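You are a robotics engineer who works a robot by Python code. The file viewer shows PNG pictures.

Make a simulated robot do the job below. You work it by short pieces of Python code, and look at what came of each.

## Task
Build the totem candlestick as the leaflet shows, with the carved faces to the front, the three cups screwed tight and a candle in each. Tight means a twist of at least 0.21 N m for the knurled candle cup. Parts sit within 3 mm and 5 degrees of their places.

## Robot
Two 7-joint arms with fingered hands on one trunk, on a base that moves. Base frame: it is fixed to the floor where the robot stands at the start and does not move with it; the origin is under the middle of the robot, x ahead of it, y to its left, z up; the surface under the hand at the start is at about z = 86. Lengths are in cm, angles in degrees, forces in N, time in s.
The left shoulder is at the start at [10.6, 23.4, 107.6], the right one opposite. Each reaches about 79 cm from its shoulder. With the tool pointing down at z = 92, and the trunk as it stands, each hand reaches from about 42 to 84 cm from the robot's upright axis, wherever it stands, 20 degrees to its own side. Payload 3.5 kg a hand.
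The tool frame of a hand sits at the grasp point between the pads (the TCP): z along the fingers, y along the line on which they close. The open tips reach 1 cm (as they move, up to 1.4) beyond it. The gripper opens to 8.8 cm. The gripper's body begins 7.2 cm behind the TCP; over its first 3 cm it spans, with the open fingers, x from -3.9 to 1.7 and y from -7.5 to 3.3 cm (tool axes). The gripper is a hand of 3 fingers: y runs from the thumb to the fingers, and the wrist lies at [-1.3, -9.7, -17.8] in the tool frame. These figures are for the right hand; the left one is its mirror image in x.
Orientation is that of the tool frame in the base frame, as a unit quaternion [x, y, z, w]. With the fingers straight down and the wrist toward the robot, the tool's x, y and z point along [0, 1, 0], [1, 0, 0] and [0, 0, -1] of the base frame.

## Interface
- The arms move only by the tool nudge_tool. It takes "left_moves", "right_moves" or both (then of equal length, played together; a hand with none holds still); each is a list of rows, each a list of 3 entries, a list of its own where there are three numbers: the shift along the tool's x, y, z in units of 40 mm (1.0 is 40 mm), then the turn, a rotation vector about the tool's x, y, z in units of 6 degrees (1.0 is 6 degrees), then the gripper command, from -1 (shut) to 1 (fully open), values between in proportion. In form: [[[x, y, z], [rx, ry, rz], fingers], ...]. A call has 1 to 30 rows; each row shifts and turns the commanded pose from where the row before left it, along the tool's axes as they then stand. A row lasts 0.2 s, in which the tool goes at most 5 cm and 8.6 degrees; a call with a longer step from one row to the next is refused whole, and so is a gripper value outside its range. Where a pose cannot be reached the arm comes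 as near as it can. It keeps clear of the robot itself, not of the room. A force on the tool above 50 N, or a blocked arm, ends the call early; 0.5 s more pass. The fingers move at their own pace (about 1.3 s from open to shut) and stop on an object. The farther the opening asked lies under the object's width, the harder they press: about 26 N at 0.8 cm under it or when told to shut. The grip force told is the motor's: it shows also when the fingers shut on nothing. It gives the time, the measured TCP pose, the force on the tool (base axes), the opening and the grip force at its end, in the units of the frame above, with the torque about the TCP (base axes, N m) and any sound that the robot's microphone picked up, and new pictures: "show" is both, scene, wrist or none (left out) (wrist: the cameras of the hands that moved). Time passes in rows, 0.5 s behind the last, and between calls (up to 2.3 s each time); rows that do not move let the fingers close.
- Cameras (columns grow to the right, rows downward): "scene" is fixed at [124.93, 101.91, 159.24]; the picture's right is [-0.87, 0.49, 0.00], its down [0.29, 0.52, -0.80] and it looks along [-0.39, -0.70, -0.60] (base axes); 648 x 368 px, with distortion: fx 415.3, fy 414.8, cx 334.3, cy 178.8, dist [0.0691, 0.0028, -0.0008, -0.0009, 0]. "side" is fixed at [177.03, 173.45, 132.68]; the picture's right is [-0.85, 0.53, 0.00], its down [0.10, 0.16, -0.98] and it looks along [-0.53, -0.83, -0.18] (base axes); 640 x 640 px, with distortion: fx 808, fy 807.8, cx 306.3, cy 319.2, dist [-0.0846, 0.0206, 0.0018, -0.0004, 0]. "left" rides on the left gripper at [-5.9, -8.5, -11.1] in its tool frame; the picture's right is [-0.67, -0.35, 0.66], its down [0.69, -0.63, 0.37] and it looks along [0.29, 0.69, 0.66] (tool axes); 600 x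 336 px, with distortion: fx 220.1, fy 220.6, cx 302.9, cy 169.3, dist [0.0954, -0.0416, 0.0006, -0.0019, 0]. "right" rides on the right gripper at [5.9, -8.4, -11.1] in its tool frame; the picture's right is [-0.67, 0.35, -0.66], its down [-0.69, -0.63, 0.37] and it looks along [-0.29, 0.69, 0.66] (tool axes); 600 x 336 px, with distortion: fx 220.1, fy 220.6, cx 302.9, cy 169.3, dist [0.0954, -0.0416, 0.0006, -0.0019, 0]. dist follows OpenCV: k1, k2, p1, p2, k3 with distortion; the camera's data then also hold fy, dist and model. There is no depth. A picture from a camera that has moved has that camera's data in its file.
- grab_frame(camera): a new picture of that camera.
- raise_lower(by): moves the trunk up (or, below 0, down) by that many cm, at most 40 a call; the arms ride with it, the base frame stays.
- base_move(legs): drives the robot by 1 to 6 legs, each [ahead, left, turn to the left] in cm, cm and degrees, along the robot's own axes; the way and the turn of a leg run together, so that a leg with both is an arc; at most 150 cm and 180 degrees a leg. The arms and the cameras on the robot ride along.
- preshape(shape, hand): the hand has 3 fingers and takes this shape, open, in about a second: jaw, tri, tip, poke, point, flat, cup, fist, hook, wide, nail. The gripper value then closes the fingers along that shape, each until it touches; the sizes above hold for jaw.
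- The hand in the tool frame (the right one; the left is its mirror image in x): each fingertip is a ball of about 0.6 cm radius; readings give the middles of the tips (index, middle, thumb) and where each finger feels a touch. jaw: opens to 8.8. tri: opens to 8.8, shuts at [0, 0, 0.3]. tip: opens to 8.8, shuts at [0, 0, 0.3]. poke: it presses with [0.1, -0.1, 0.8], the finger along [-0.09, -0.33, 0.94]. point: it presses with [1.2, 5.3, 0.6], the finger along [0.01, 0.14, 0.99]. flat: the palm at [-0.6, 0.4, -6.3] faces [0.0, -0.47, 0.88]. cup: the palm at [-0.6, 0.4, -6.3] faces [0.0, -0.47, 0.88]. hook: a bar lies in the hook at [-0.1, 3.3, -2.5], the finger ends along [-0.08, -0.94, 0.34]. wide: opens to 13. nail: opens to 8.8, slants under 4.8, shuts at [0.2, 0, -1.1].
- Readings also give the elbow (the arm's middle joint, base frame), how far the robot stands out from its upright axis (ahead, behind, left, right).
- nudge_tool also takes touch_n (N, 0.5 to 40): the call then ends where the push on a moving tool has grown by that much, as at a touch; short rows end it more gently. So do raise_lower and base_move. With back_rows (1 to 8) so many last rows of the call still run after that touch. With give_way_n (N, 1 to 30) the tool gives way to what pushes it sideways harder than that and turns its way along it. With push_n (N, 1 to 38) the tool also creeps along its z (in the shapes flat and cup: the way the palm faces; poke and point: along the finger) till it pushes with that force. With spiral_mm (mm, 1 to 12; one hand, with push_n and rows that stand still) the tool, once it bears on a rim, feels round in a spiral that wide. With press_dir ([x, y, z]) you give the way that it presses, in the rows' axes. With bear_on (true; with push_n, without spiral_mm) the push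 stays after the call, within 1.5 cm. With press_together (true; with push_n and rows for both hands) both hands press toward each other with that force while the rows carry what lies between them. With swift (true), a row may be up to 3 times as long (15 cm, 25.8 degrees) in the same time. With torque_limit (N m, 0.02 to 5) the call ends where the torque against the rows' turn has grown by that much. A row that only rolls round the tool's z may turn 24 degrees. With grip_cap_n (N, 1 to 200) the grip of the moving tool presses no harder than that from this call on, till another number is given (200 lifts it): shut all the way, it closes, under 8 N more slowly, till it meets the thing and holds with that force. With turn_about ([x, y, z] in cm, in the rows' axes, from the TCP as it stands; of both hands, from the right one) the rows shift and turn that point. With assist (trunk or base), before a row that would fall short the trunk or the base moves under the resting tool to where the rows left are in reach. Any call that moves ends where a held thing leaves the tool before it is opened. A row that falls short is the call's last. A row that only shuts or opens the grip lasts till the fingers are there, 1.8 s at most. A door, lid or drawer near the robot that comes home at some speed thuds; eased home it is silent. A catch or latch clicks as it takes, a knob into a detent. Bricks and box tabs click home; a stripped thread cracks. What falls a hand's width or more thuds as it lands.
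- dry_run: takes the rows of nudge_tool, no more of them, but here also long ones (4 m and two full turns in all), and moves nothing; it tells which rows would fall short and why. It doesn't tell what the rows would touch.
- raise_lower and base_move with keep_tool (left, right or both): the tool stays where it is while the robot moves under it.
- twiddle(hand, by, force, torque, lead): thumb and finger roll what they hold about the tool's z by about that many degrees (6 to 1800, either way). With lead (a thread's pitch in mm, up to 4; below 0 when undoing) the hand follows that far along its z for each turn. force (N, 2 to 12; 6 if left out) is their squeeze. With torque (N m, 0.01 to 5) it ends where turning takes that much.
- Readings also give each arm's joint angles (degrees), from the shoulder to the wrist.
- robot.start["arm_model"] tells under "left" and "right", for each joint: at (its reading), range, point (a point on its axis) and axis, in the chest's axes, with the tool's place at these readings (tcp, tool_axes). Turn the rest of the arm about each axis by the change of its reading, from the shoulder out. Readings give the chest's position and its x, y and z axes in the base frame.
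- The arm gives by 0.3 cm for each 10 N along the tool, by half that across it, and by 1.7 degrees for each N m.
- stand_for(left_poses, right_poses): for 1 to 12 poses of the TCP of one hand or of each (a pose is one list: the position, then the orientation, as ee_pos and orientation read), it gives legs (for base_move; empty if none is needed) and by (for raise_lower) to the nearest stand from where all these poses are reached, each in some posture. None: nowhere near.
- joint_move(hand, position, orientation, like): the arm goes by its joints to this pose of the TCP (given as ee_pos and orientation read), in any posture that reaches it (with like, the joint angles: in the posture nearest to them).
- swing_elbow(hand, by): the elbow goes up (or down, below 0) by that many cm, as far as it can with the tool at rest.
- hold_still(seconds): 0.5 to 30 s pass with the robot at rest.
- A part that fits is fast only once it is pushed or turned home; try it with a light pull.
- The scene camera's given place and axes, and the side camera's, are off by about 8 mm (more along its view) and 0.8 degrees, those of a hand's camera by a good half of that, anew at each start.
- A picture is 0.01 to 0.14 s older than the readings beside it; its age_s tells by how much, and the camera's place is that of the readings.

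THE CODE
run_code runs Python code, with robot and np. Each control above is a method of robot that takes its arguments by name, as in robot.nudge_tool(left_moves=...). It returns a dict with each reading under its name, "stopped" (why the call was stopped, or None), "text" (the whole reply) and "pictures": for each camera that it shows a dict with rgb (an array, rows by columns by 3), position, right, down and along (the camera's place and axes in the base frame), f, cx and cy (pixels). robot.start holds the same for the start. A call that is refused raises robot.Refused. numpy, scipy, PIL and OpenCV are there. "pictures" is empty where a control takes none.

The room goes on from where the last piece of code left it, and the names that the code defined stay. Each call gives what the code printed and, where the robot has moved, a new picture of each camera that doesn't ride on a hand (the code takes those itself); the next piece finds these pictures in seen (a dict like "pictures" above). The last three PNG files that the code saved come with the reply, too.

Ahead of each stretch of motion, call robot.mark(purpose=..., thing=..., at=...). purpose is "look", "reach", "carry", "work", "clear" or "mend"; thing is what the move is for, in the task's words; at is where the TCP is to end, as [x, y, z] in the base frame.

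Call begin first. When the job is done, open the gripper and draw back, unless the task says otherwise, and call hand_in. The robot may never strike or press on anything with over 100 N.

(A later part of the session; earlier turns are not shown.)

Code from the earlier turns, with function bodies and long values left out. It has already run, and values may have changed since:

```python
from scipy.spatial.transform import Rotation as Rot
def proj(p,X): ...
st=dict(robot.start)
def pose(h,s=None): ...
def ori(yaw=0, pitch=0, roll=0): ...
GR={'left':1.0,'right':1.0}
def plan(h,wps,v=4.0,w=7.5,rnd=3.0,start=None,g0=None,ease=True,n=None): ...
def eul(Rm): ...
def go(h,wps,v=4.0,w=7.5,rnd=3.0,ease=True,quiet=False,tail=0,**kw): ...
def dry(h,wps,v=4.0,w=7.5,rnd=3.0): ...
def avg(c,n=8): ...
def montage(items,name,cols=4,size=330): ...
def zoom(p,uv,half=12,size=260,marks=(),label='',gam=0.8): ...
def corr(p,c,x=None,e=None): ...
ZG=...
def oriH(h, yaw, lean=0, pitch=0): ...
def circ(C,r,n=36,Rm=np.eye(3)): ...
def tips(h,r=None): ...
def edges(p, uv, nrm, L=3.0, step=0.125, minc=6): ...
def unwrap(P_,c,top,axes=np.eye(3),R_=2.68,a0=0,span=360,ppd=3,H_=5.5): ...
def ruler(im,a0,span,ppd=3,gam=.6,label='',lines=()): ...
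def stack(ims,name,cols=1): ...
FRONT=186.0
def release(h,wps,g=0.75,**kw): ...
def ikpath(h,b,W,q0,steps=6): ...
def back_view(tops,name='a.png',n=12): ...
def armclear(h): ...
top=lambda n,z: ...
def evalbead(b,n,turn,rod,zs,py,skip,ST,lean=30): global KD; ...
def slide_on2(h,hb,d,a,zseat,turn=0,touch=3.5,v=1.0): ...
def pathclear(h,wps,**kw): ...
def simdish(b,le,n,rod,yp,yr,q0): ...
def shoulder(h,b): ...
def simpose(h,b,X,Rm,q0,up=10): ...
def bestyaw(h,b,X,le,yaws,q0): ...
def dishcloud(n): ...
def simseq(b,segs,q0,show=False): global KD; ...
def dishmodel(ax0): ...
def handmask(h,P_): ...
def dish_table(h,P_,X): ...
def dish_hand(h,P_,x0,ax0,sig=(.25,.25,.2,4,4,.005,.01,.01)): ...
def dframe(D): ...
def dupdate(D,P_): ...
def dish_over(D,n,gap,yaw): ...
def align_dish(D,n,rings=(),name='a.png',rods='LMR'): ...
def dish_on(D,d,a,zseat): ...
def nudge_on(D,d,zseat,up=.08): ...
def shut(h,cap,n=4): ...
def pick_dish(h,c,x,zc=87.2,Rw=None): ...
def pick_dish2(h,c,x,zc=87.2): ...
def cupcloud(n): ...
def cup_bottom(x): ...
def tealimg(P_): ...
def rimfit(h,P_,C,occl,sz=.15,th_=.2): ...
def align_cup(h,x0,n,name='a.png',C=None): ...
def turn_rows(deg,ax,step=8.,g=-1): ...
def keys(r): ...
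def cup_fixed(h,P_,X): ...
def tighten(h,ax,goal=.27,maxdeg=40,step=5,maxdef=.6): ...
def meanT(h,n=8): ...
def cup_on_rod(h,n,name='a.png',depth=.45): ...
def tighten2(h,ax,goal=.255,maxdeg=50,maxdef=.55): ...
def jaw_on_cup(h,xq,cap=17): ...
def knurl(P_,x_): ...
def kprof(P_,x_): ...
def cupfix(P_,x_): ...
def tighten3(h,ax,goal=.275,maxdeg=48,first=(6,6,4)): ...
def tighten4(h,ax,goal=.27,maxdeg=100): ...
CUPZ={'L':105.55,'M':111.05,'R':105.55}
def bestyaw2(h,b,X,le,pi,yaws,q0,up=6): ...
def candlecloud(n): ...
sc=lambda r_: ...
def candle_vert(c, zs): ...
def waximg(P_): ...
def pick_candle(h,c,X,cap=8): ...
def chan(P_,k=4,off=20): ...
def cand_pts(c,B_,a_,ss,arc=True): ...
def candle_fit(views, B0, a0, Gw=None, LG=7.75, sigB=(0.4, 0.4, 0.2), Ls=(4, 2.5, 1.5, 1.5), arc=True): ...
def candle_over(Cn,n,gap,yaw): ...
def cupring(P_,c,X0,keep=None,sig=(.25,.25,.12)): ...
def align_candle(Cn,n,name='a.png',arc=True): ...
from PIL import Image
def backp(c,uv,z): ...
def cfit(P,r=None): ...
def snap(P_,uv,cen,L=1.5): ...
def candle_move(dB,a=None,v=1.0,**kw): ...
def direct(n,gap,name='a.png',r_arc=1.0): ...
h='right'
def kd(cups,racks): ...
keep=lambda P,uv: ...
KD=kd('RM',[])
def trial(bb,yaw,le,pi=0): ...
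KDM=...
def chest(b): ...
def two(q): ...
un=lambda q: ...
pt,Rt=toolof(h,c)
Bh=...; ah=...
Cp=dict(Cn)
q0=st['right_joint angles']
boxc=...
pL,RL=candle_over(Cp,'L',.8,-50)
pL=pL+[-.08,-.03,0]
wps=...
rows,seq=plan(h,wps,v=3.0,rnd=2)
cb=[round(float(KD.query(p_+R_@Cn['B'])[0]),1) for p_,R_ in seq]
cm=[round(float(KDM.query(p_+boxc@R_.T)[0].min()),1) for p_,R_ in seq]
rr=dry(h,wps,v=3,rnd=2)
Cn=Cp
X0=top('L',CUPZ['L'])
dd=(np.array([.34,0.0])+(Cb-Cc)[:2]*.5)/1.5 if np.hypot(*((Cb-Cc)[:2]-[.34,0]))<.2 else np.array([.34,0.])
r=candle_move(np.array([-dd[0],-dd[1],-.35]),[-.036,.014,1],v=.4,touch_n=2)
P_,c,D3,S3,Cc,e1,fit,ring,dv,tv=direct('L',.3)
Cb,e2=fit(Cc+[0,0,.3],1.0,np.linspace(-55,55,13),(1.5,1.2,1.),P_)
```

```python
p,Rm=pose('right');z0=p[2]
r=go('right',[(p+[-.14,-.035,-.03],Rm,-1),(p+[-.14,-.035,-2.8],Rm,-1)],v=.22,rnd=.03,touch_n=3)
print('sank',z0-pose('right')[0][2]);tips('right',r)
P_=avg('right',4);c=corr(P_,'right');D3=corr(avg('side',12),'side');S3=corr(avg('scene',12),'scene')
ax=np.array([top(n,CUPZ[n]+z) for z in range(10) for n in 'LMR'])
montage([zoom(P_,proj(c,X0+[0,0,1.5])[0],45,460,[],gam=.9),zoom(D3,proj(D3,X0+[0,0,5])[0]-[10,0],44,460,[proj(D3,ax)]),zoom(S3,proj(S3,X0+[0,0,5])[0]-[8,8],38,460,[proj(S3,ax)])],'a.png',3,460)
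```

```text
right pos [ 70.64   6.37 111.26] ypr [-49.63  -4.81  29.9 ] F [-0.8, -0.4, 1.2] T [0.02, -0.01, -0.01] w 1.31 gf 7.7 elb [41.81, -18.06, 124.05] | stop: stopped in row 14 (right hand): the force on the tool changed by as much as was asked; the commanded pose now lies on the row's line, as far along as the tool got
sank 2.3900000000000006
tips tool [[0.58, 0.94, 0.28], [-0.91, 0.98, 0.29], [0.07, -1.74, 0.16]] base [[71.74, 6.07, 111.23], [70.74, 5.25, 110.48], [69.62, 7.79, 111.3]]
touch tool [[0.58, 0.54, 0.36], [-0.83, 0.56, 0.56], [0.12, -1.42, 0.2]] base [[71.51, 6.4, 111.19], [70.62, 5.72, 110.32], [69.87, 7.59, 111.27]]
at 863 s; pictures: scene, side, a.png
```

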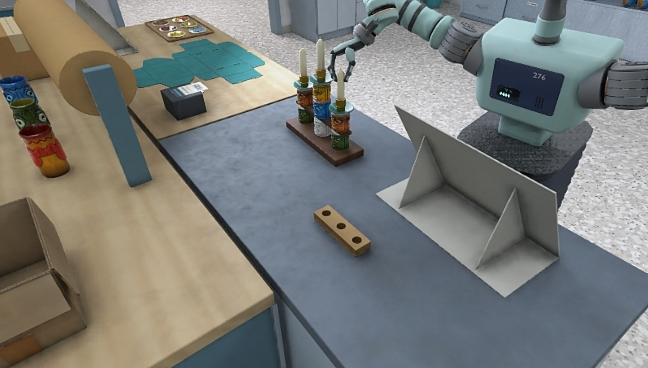

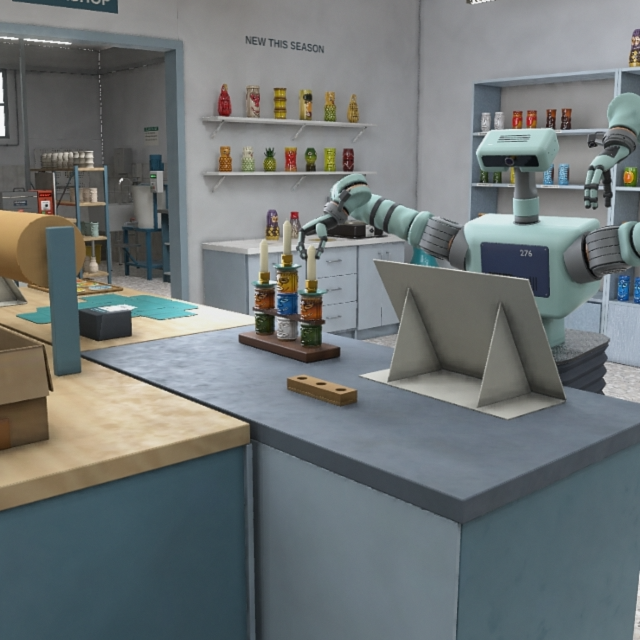

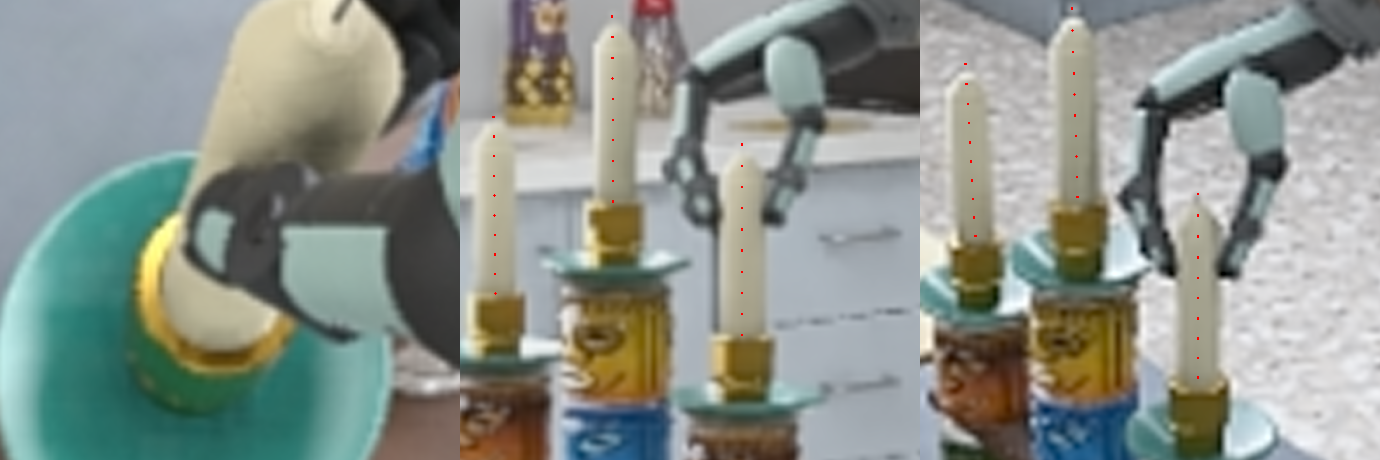

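```python
KD=kd('RML',[]);p,Rm=pose(h);q0=st['right_joint angles']
print(ori(0,20,0))
for (pe,ye,le,pi) in (((54,-14,121),0,10,10),((54,-16,120),10,5,15),((55,-18,120),15,0,15),((52,-20,118),20,0,10)):
    Re=oriH(h,ye,le,pi)
    wps=[(p+[-.0,.3,6.5],Rm,-.05),(np.array([62,5.5,124.]),oriH(h,-35,22,0),.5),(np.array(pe,float),Re,1.)]
    o=ikpath(h,None,[(w[0],w[1]) for w in wps],q0);print(pe,[(float(a[0]),float(a[1])) for a in o],o[-1][2],o[-1][3])
    cpos=np.array(pe)+Re@[5.9,-8.4,-11.1];d_=Re.T@(top('M',100)-cpos)
    print('   candlestick in hand picture at',302.9+220*(d_@[-.67,.35,-.66])/(d_@[-.29,.69,.66]),169+220*(d_@[-.69,-.63,.37])/(d_@[-.29,.69,.66]))
g_=GR[h];GR[h]=-.05;pathclear(h,wps,v=3.5,rnd=2);GR[h]=g_
```

```text
[[ 0.    0.94  0.34]
 [ 1.    0.    0.  ]
 [ 0.    0.34 -0.94]]
(54, -14, 121) [(0.0, 16.1), (0.0, 24.3), (3.4, 30.8)] [ 23. -22. 118.] [ 118.  145.  -68.  115. -100.  101. -170.]
   candlestick in hand picture at 208.48946925320536 164.05188200779017
(54, -16, 120) [(0.0, 16.1), (0.0, 24.3), (5.9, 30.1)] [ 23. -22. 117.] [ 120.  145.  -72.  113.  -94.   95. -170.]
   candlestick in hand picture at 204.91964078282484 160.10294528317567
(55, -18, 120) [(0.0, 16.1), (0.0, 24.3), (5.3, 30.9)] [ 23. -22. 118.] [ 116.  145.  -72.  107.  -92.   93. -170.]
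   candlestick in hand picture at 195.30065888765182 146.7792117871983
(52, -20, 118) [(0.0, 16.1), (0.0, 24.3), (7.3, 30.8)] [ 23. -22. 118.] [ 115.  145.  -74.  103.  -92.  101. -170.]
   candlestick in hand picture at 228.54067561358775 124.25540368828536
hand clearance [(2.0, 3), (2.6, 6), (3.2, 6), (4.9, 6), (7.4, 6), (8.0, 6), (7.9, 6), (8.6, 6), (9.8, 6), (11.5, 6), (13.4, 6), (14.9, 6), (16.1, 6), (16.8, 6)]
at 863 s; pictures: none, as the robot has not moved
```

```python
wps=[(p+[-.1,.3,6.8],Rm,-.05),(np.array([65,8,124.]),oriH(h,-45,26,0),.3),(np.array([58,6,130.]),oriH(h,-40,20,0),1.)]
o=ikpath(h,None,[(w[0],w[1]) for w in wps],q0);print([(float(a[0]),float(a[1])) for a in o],o[-1][2],o[-1][3])
g_=GR[h];GR[h]=-.05;pathclear(h,wps,v=3.,rnd=1.5);rr=dry(h,wps,v=3.,rnd=1.5);GR[h]=g_
assert 'every row is in reach' in rr['text']
robot.mark(purpose='clear',thing='finished candlestick',at=[58,6,130])
r=release(h,wps,g=-.05,v=3.0,rnd=1.5);print(r['text'][-300:])
```

```text
[(0.0, 16.3), (0.0, 22.4), (0.0, 28.2)] [ 41. -16. 129.] [ 157.   99.  -88.  116. -152.  159. -146.]
hand clearance [(2.0, 3), (2.5, 3), (2.8, 6), (4.2, 6), (6.2, 6), (8.4, 6), (10.2, 6), (12.3, 6), (14.4, 6), (15.5, 6)]
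10 every row is in reach
right fingertips at the last pose, as now bent (base frame): [[59.1, 6.0, 130.1], [58.3, 4.9, 129.6], [56.7, 7.3, 130.0]]
right pos [ 57.95   6.17 130.15] ypr [-39.99  -0.29  19.83] F [0.3, 0.3, 0.1] T [0.04, 0.01, -0.01] w 8.31 gf 0.1 elb [40.06, -15.78, 129.89] | stop: None
 a turn about the tool's z of: [10.0, -60.0]
trunk travel left (down, up): [-20.3, 25.1]
robot x, y, heading: [13.69, 27.45, 16.7]
stands out: [46.6, 24.8, 56.9, 56.0]
chest position: [16.28, 28.03, 112.46]
chest axes: [[0.9433, 0.2856, -0.1692], [-0.2898, 0.9571, -0.0001], [0.1619, 0.0491, 0.9856]]
at 867 s; pictures: scene, side
```

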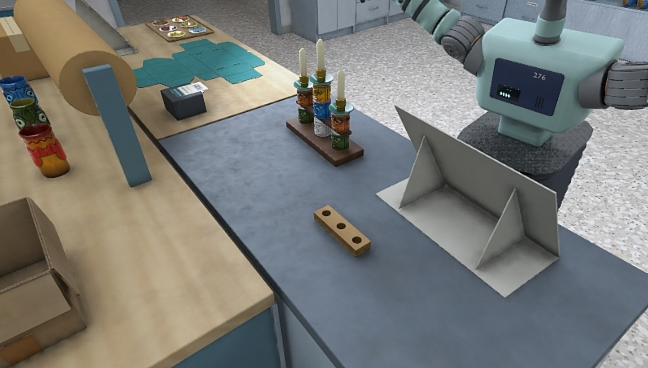

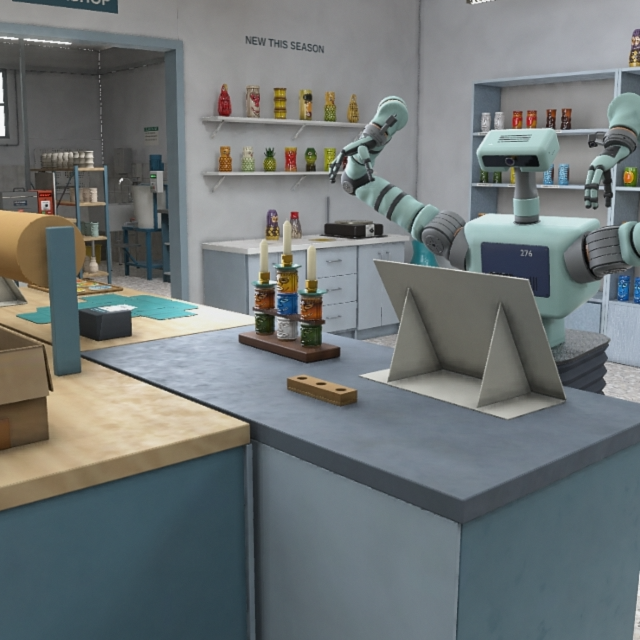

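```python
D3=corr(avg('side',20),'side');S3=corr(avg('scene',20),'scene');P_=avg('right',6);c=corr(P_,'right');PL=avg('left',4)
for n in 'LMR':
    X=top(n,CUPZ[n]);o=[]
    for c_ in (D3,S3):
        Bf,af,ef=candle_fit([(chan(c_),c_,np.linspace(1.2,6.5,14),.3,False)],X,np.array([0,0,1.]),None,sigB=(.4,.4,.05),arc=False)
        r_=np.cross(Bf-c_['position'],[0,0,1.]);r_/=np.linalg.norm(r_);o.append((round(float((Bf-X)@r_),2),round(float(np.degrees(af@r_)),1)))
    print(n,'offset cm / tilt deg',o)
Xc=top('M',103)
montage([zoom(D3,proj(D3,Xc)[0],78,690,[],gam=.9),zoom(S3,proj(S3,Xc)[0],70,690,[],gam=.9)],'a.png',2,690)
ax=np.array([top(n,CUPZ[n]+z) for z in range(10) for n in 'LMR'])
im=np.concatenate([zoom(P_,proj(c,Xc+[0,0,3])[0],85,690,[proj(c,ax)],gam=.9),np.array(Image.fromarray(np.clip(np.asarray(PL['rgb']),0,255).astype(np.uint8)).resize((690,386)).crop((0,-152,690,538)))],1)
Image.fromarray(im).save('b.png')
s0=robot.start['pictures']
im=np.concatenate([np.asarray(s0['scene']['rgb']),np.clip(np.asarray(S3['rgb']),0,255).astype(np.uint8)],1);Image.fromarray(im).save('c.png')
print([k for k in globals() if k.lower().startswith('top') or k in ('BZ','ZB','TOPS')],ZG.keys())
```

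```text
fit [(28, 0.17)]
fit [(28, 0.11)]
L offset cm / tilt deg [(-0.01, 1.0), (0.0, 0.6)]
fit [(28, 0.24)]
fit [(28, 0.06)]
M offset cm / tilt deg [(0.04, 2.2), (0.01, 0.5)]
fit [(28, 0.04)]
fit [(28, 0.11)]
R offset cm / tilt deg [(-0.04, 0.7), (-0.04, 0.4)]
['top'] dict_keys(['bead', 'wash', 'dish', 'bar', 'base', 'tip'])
at 867 s; pictures: a.png, b.png, c.png
```

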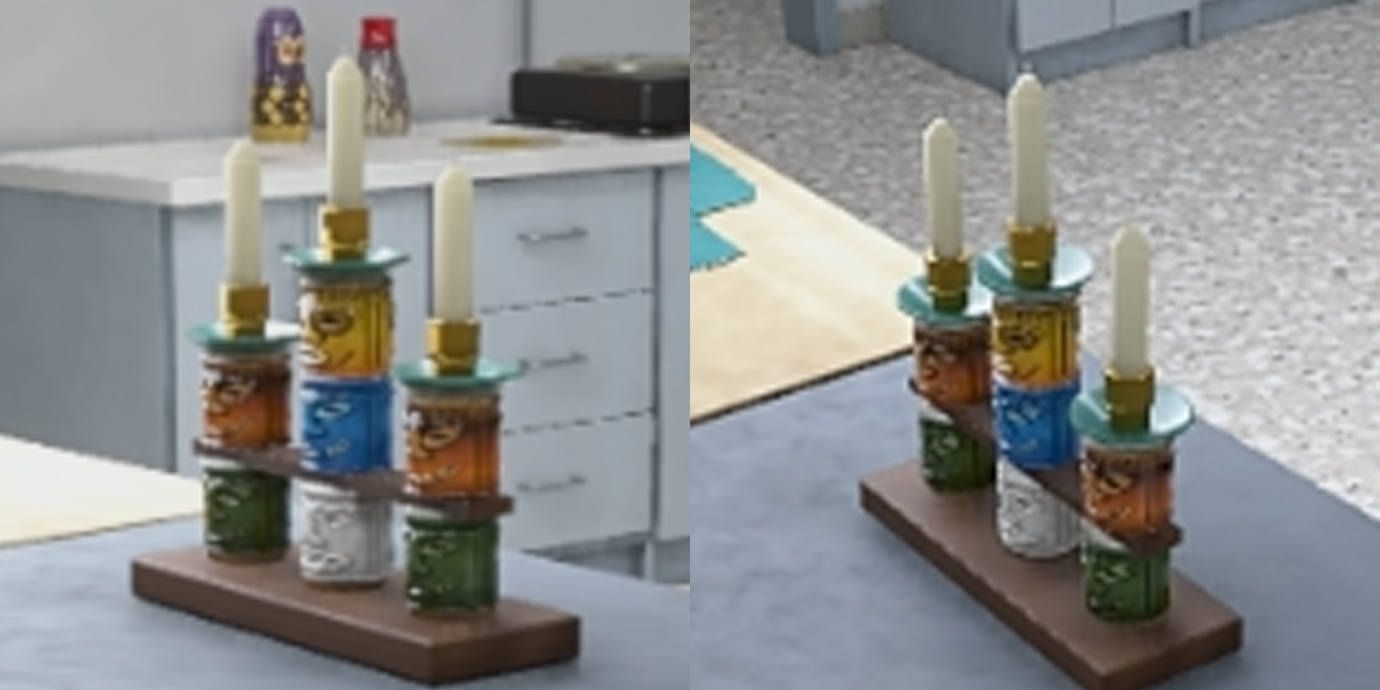

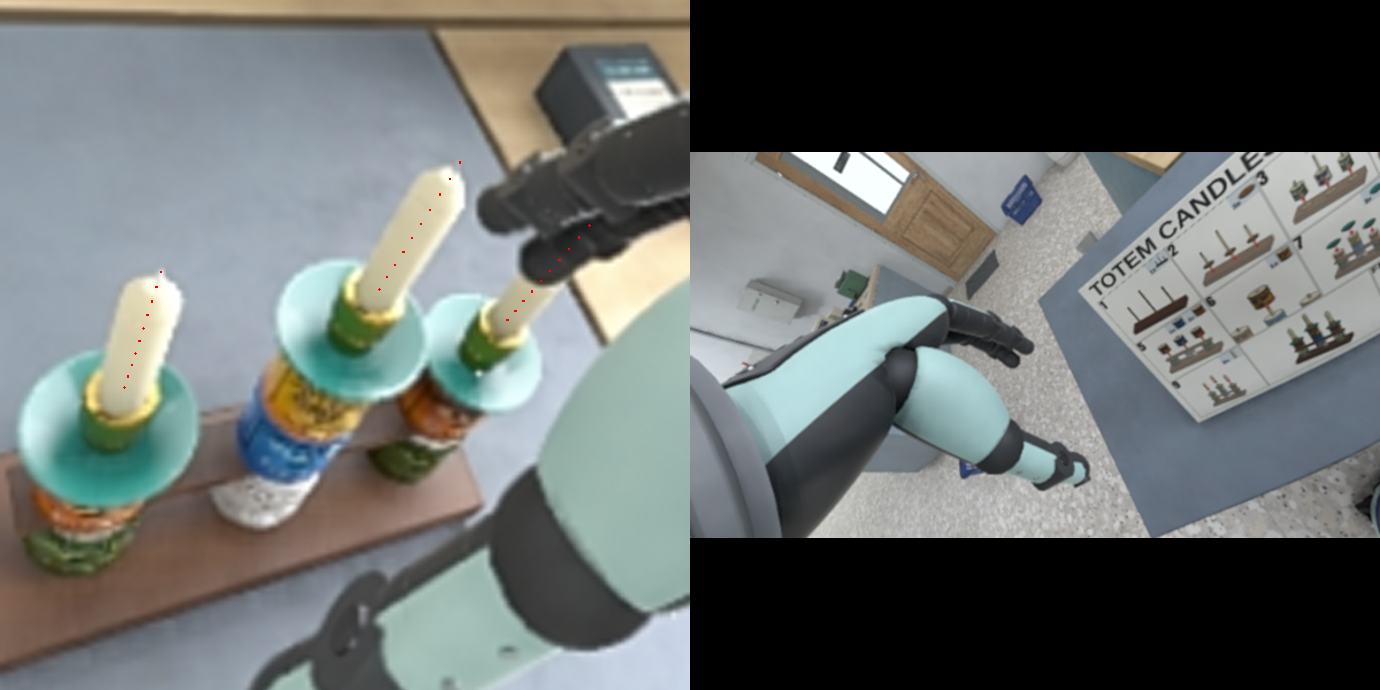

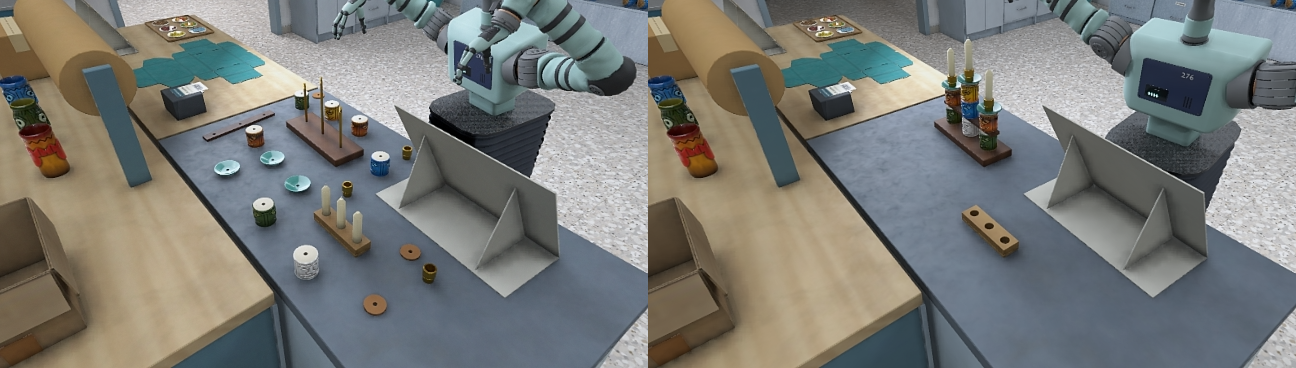

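```python
tops={'L green':top('L',94.9),'L brown':top('L',101.5),'M white':top('M',94.9),'M blue':top('M',101.5),'M yellow':top('M',107.0),'R green':top('R',94.9),'R brown':top('R',101.5)}
back_view(tops,'a.png',n=24)
P_=avg('right',10);c=corr(P_,'right')
_,xr,e1,q1=rimfit('right',P_,top('L',CUPZ['L']-2.9),np.r_[circ(top('L',105),1.5),circ(top('L',114),1.2)],th_=.15);off=xr[:3]-top('L',CUPZ['L']-2.9);print(off,q1)
ims=[ruler(unwrap(P_,c,X+off,a0=FRONT,span=140,ppd=3)[0],FRONT,140,ppd=3,label=lab,lines=(FRONT,)) for lab,X in tops.items()]
stack(ims,'b.png',3)
```

```text
[-0.18  0.14 -0.08] 0.11677694622056961
at 867 s; pictures: a.png, b.png
```

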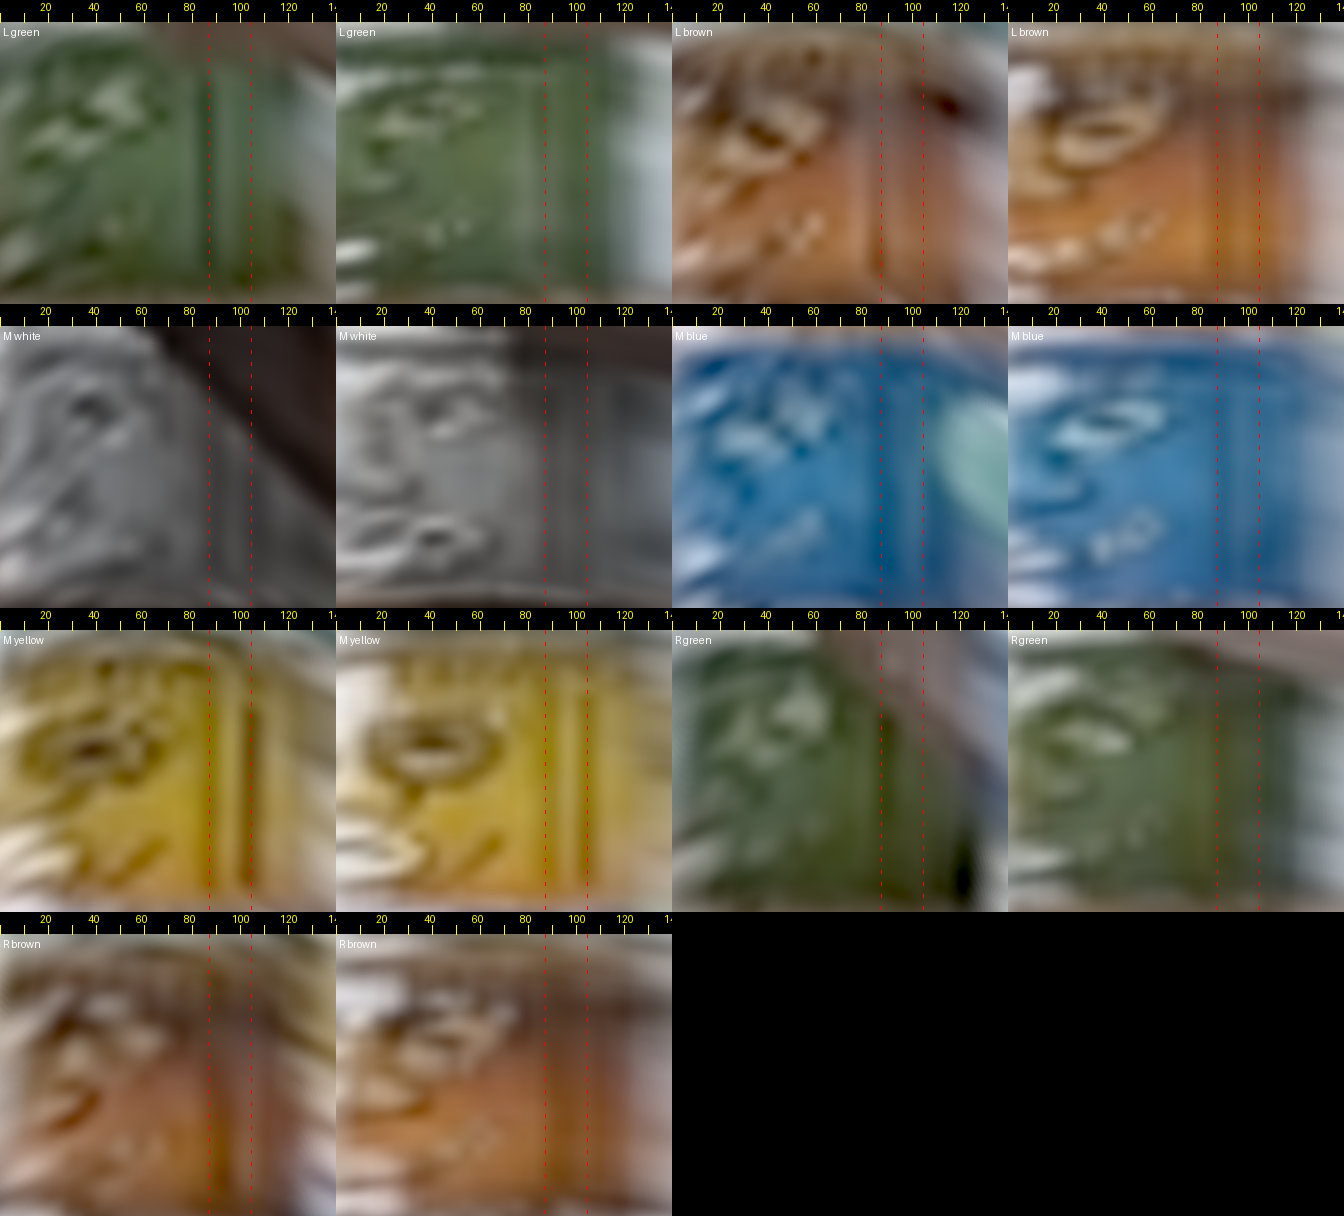

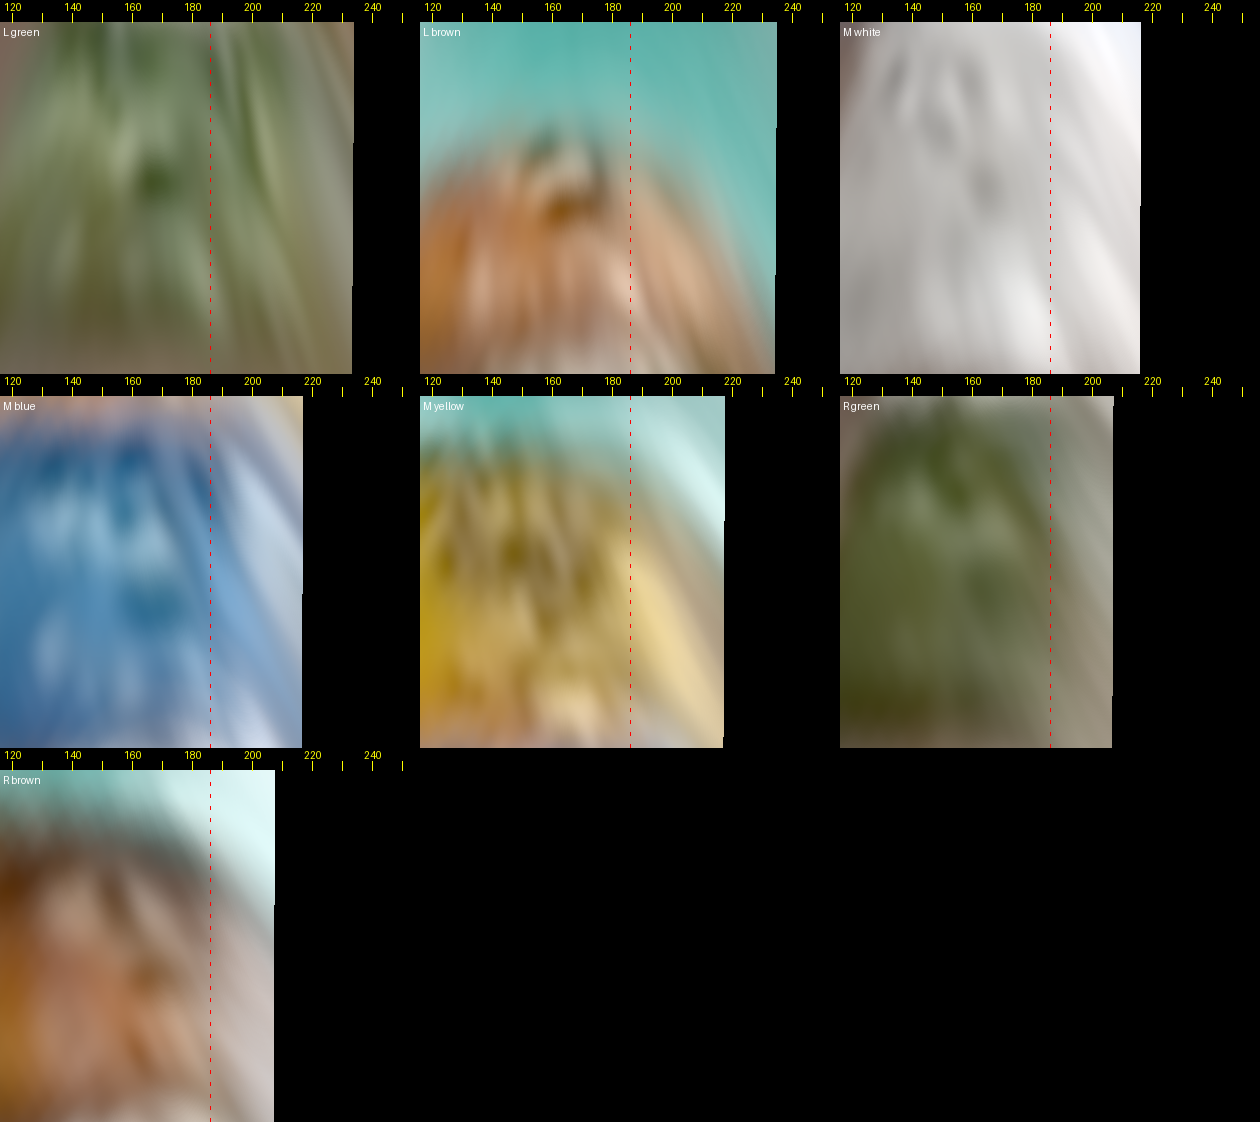

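```python
D3=corr(avg('side',40),'side');S3=corr(avg('scene',40),'scene')
def sil_off(c_,T,hs=np.linspace(2.6,4.6,9)):
    r_=np.cross(T-c_['position'],[0,0,1.]);r_/=np.linalg.norm(r_);out=[]
    for s in (1,-1):
        P=np.array([T-[0,0,z]+s*2.68*r_ for z in hs]);uv=proj(c_,P);n=proj(c_,P+s*.1*r_)-uv;k=np.linalg.norm(n,axis=1);n/=k[:,None]
        off,ok=edges(c_,uv,n,1.6,minc=8);out.append(np.median((off*.1/k)[ok]) if ok.sum()>3 else np.nan)
    return np.array(out),r_
def prof(c_,T):
    im,_=unwrap(c_,c_,T,a0=70,span=140,ppd=4);g=im.mean(2);H=g.shape[0];pr=g[int(.5*H):int(.9*H)].mean(0)
    from scipy.ndimage import gaussian_filter1d as gf
    q=pr-gf(pr,32);an=(np.arange(len(pr))+.5)/4;m=(an>79)&(an<96);return an[m][q[m].argmin()],im
ims=[]
for lab in tops:
    row=[]
    for c_ in (S3,D3):
        o,r_=sil_off(c_,tops[lab]);a_,im=prof(c_,tops[lab]);row.append((np.round(o,2),a_))
    print(lab,row)
montage([zoom(c_,proj(c_,tops[l]-[0,0,2.7])[0],15,345,[proj(c_,np.array([tops[l]-[0,0,z]+s*2.68*sil_off(c_,tops[l])[1] for z in (1,2,3,4,5) for s in (1,-1)])),proj(c_,np.array([tops[l]-[0,0,z]+2.68*np.array([np.cos(t),np.sin(t),0]) for z in (0.3,5.2) for t in np.radians([87.3,104.7])]))],label=l) for l in ('L brown','R brown') for c_ in (S3,D3)],'a.png',4,345)
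```

```text
L green [(array([-0.14, -0.05]), np.float64(86.375)), (array([-0.1 , -0.09]), np.float64(95.875))]
L brown [(array([-0.11,  0.15]), np.float64(85.375)), (array([-0.09, -0.16]), np.float64(88.375))]
M white [(array([0.28, 0.09]), np.float64(89.375)), (array([0.08, 0.01]), np.float64(89.375))]
M blue [(array([ nan, 0.14]), np.float64(87.625)), (array([ 0.03, -0.17]), np.float64(89.625))]
M yellow [(array([0.07, 0.  ]), np.float64(87.375)), (array([ 0.11, -0.18]), np.float64(88.875))]
R green [(array([-0.09, -0.15]), np.float64(88.875)), (array([-0.04, -0.15]), np.float64(89.625))]
R brown [(array([-0.2 , -0.25]), np.float64(92.375)), (array([ 0.02, -0.28]), np.float64(92.125))]
at 867 s; pictures: a.png
```

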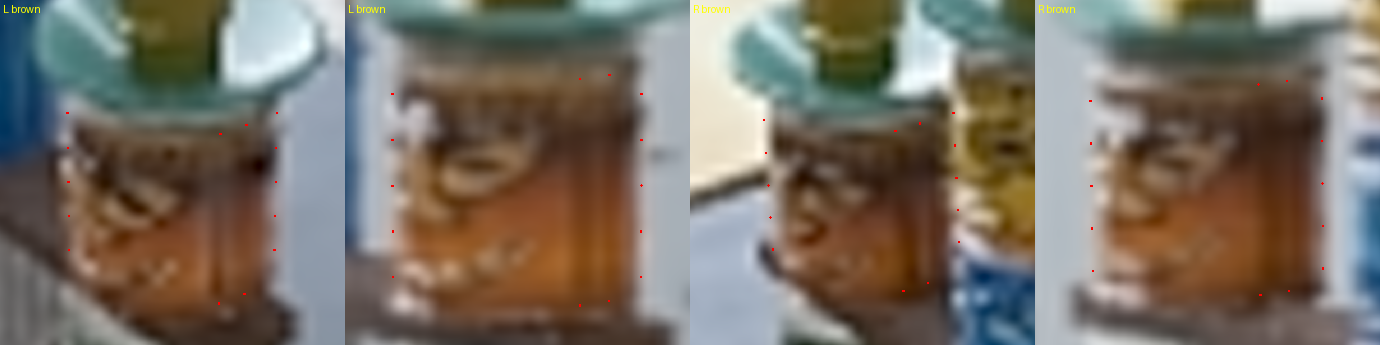

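Request:
hand_in()

```text
Handed in.
```

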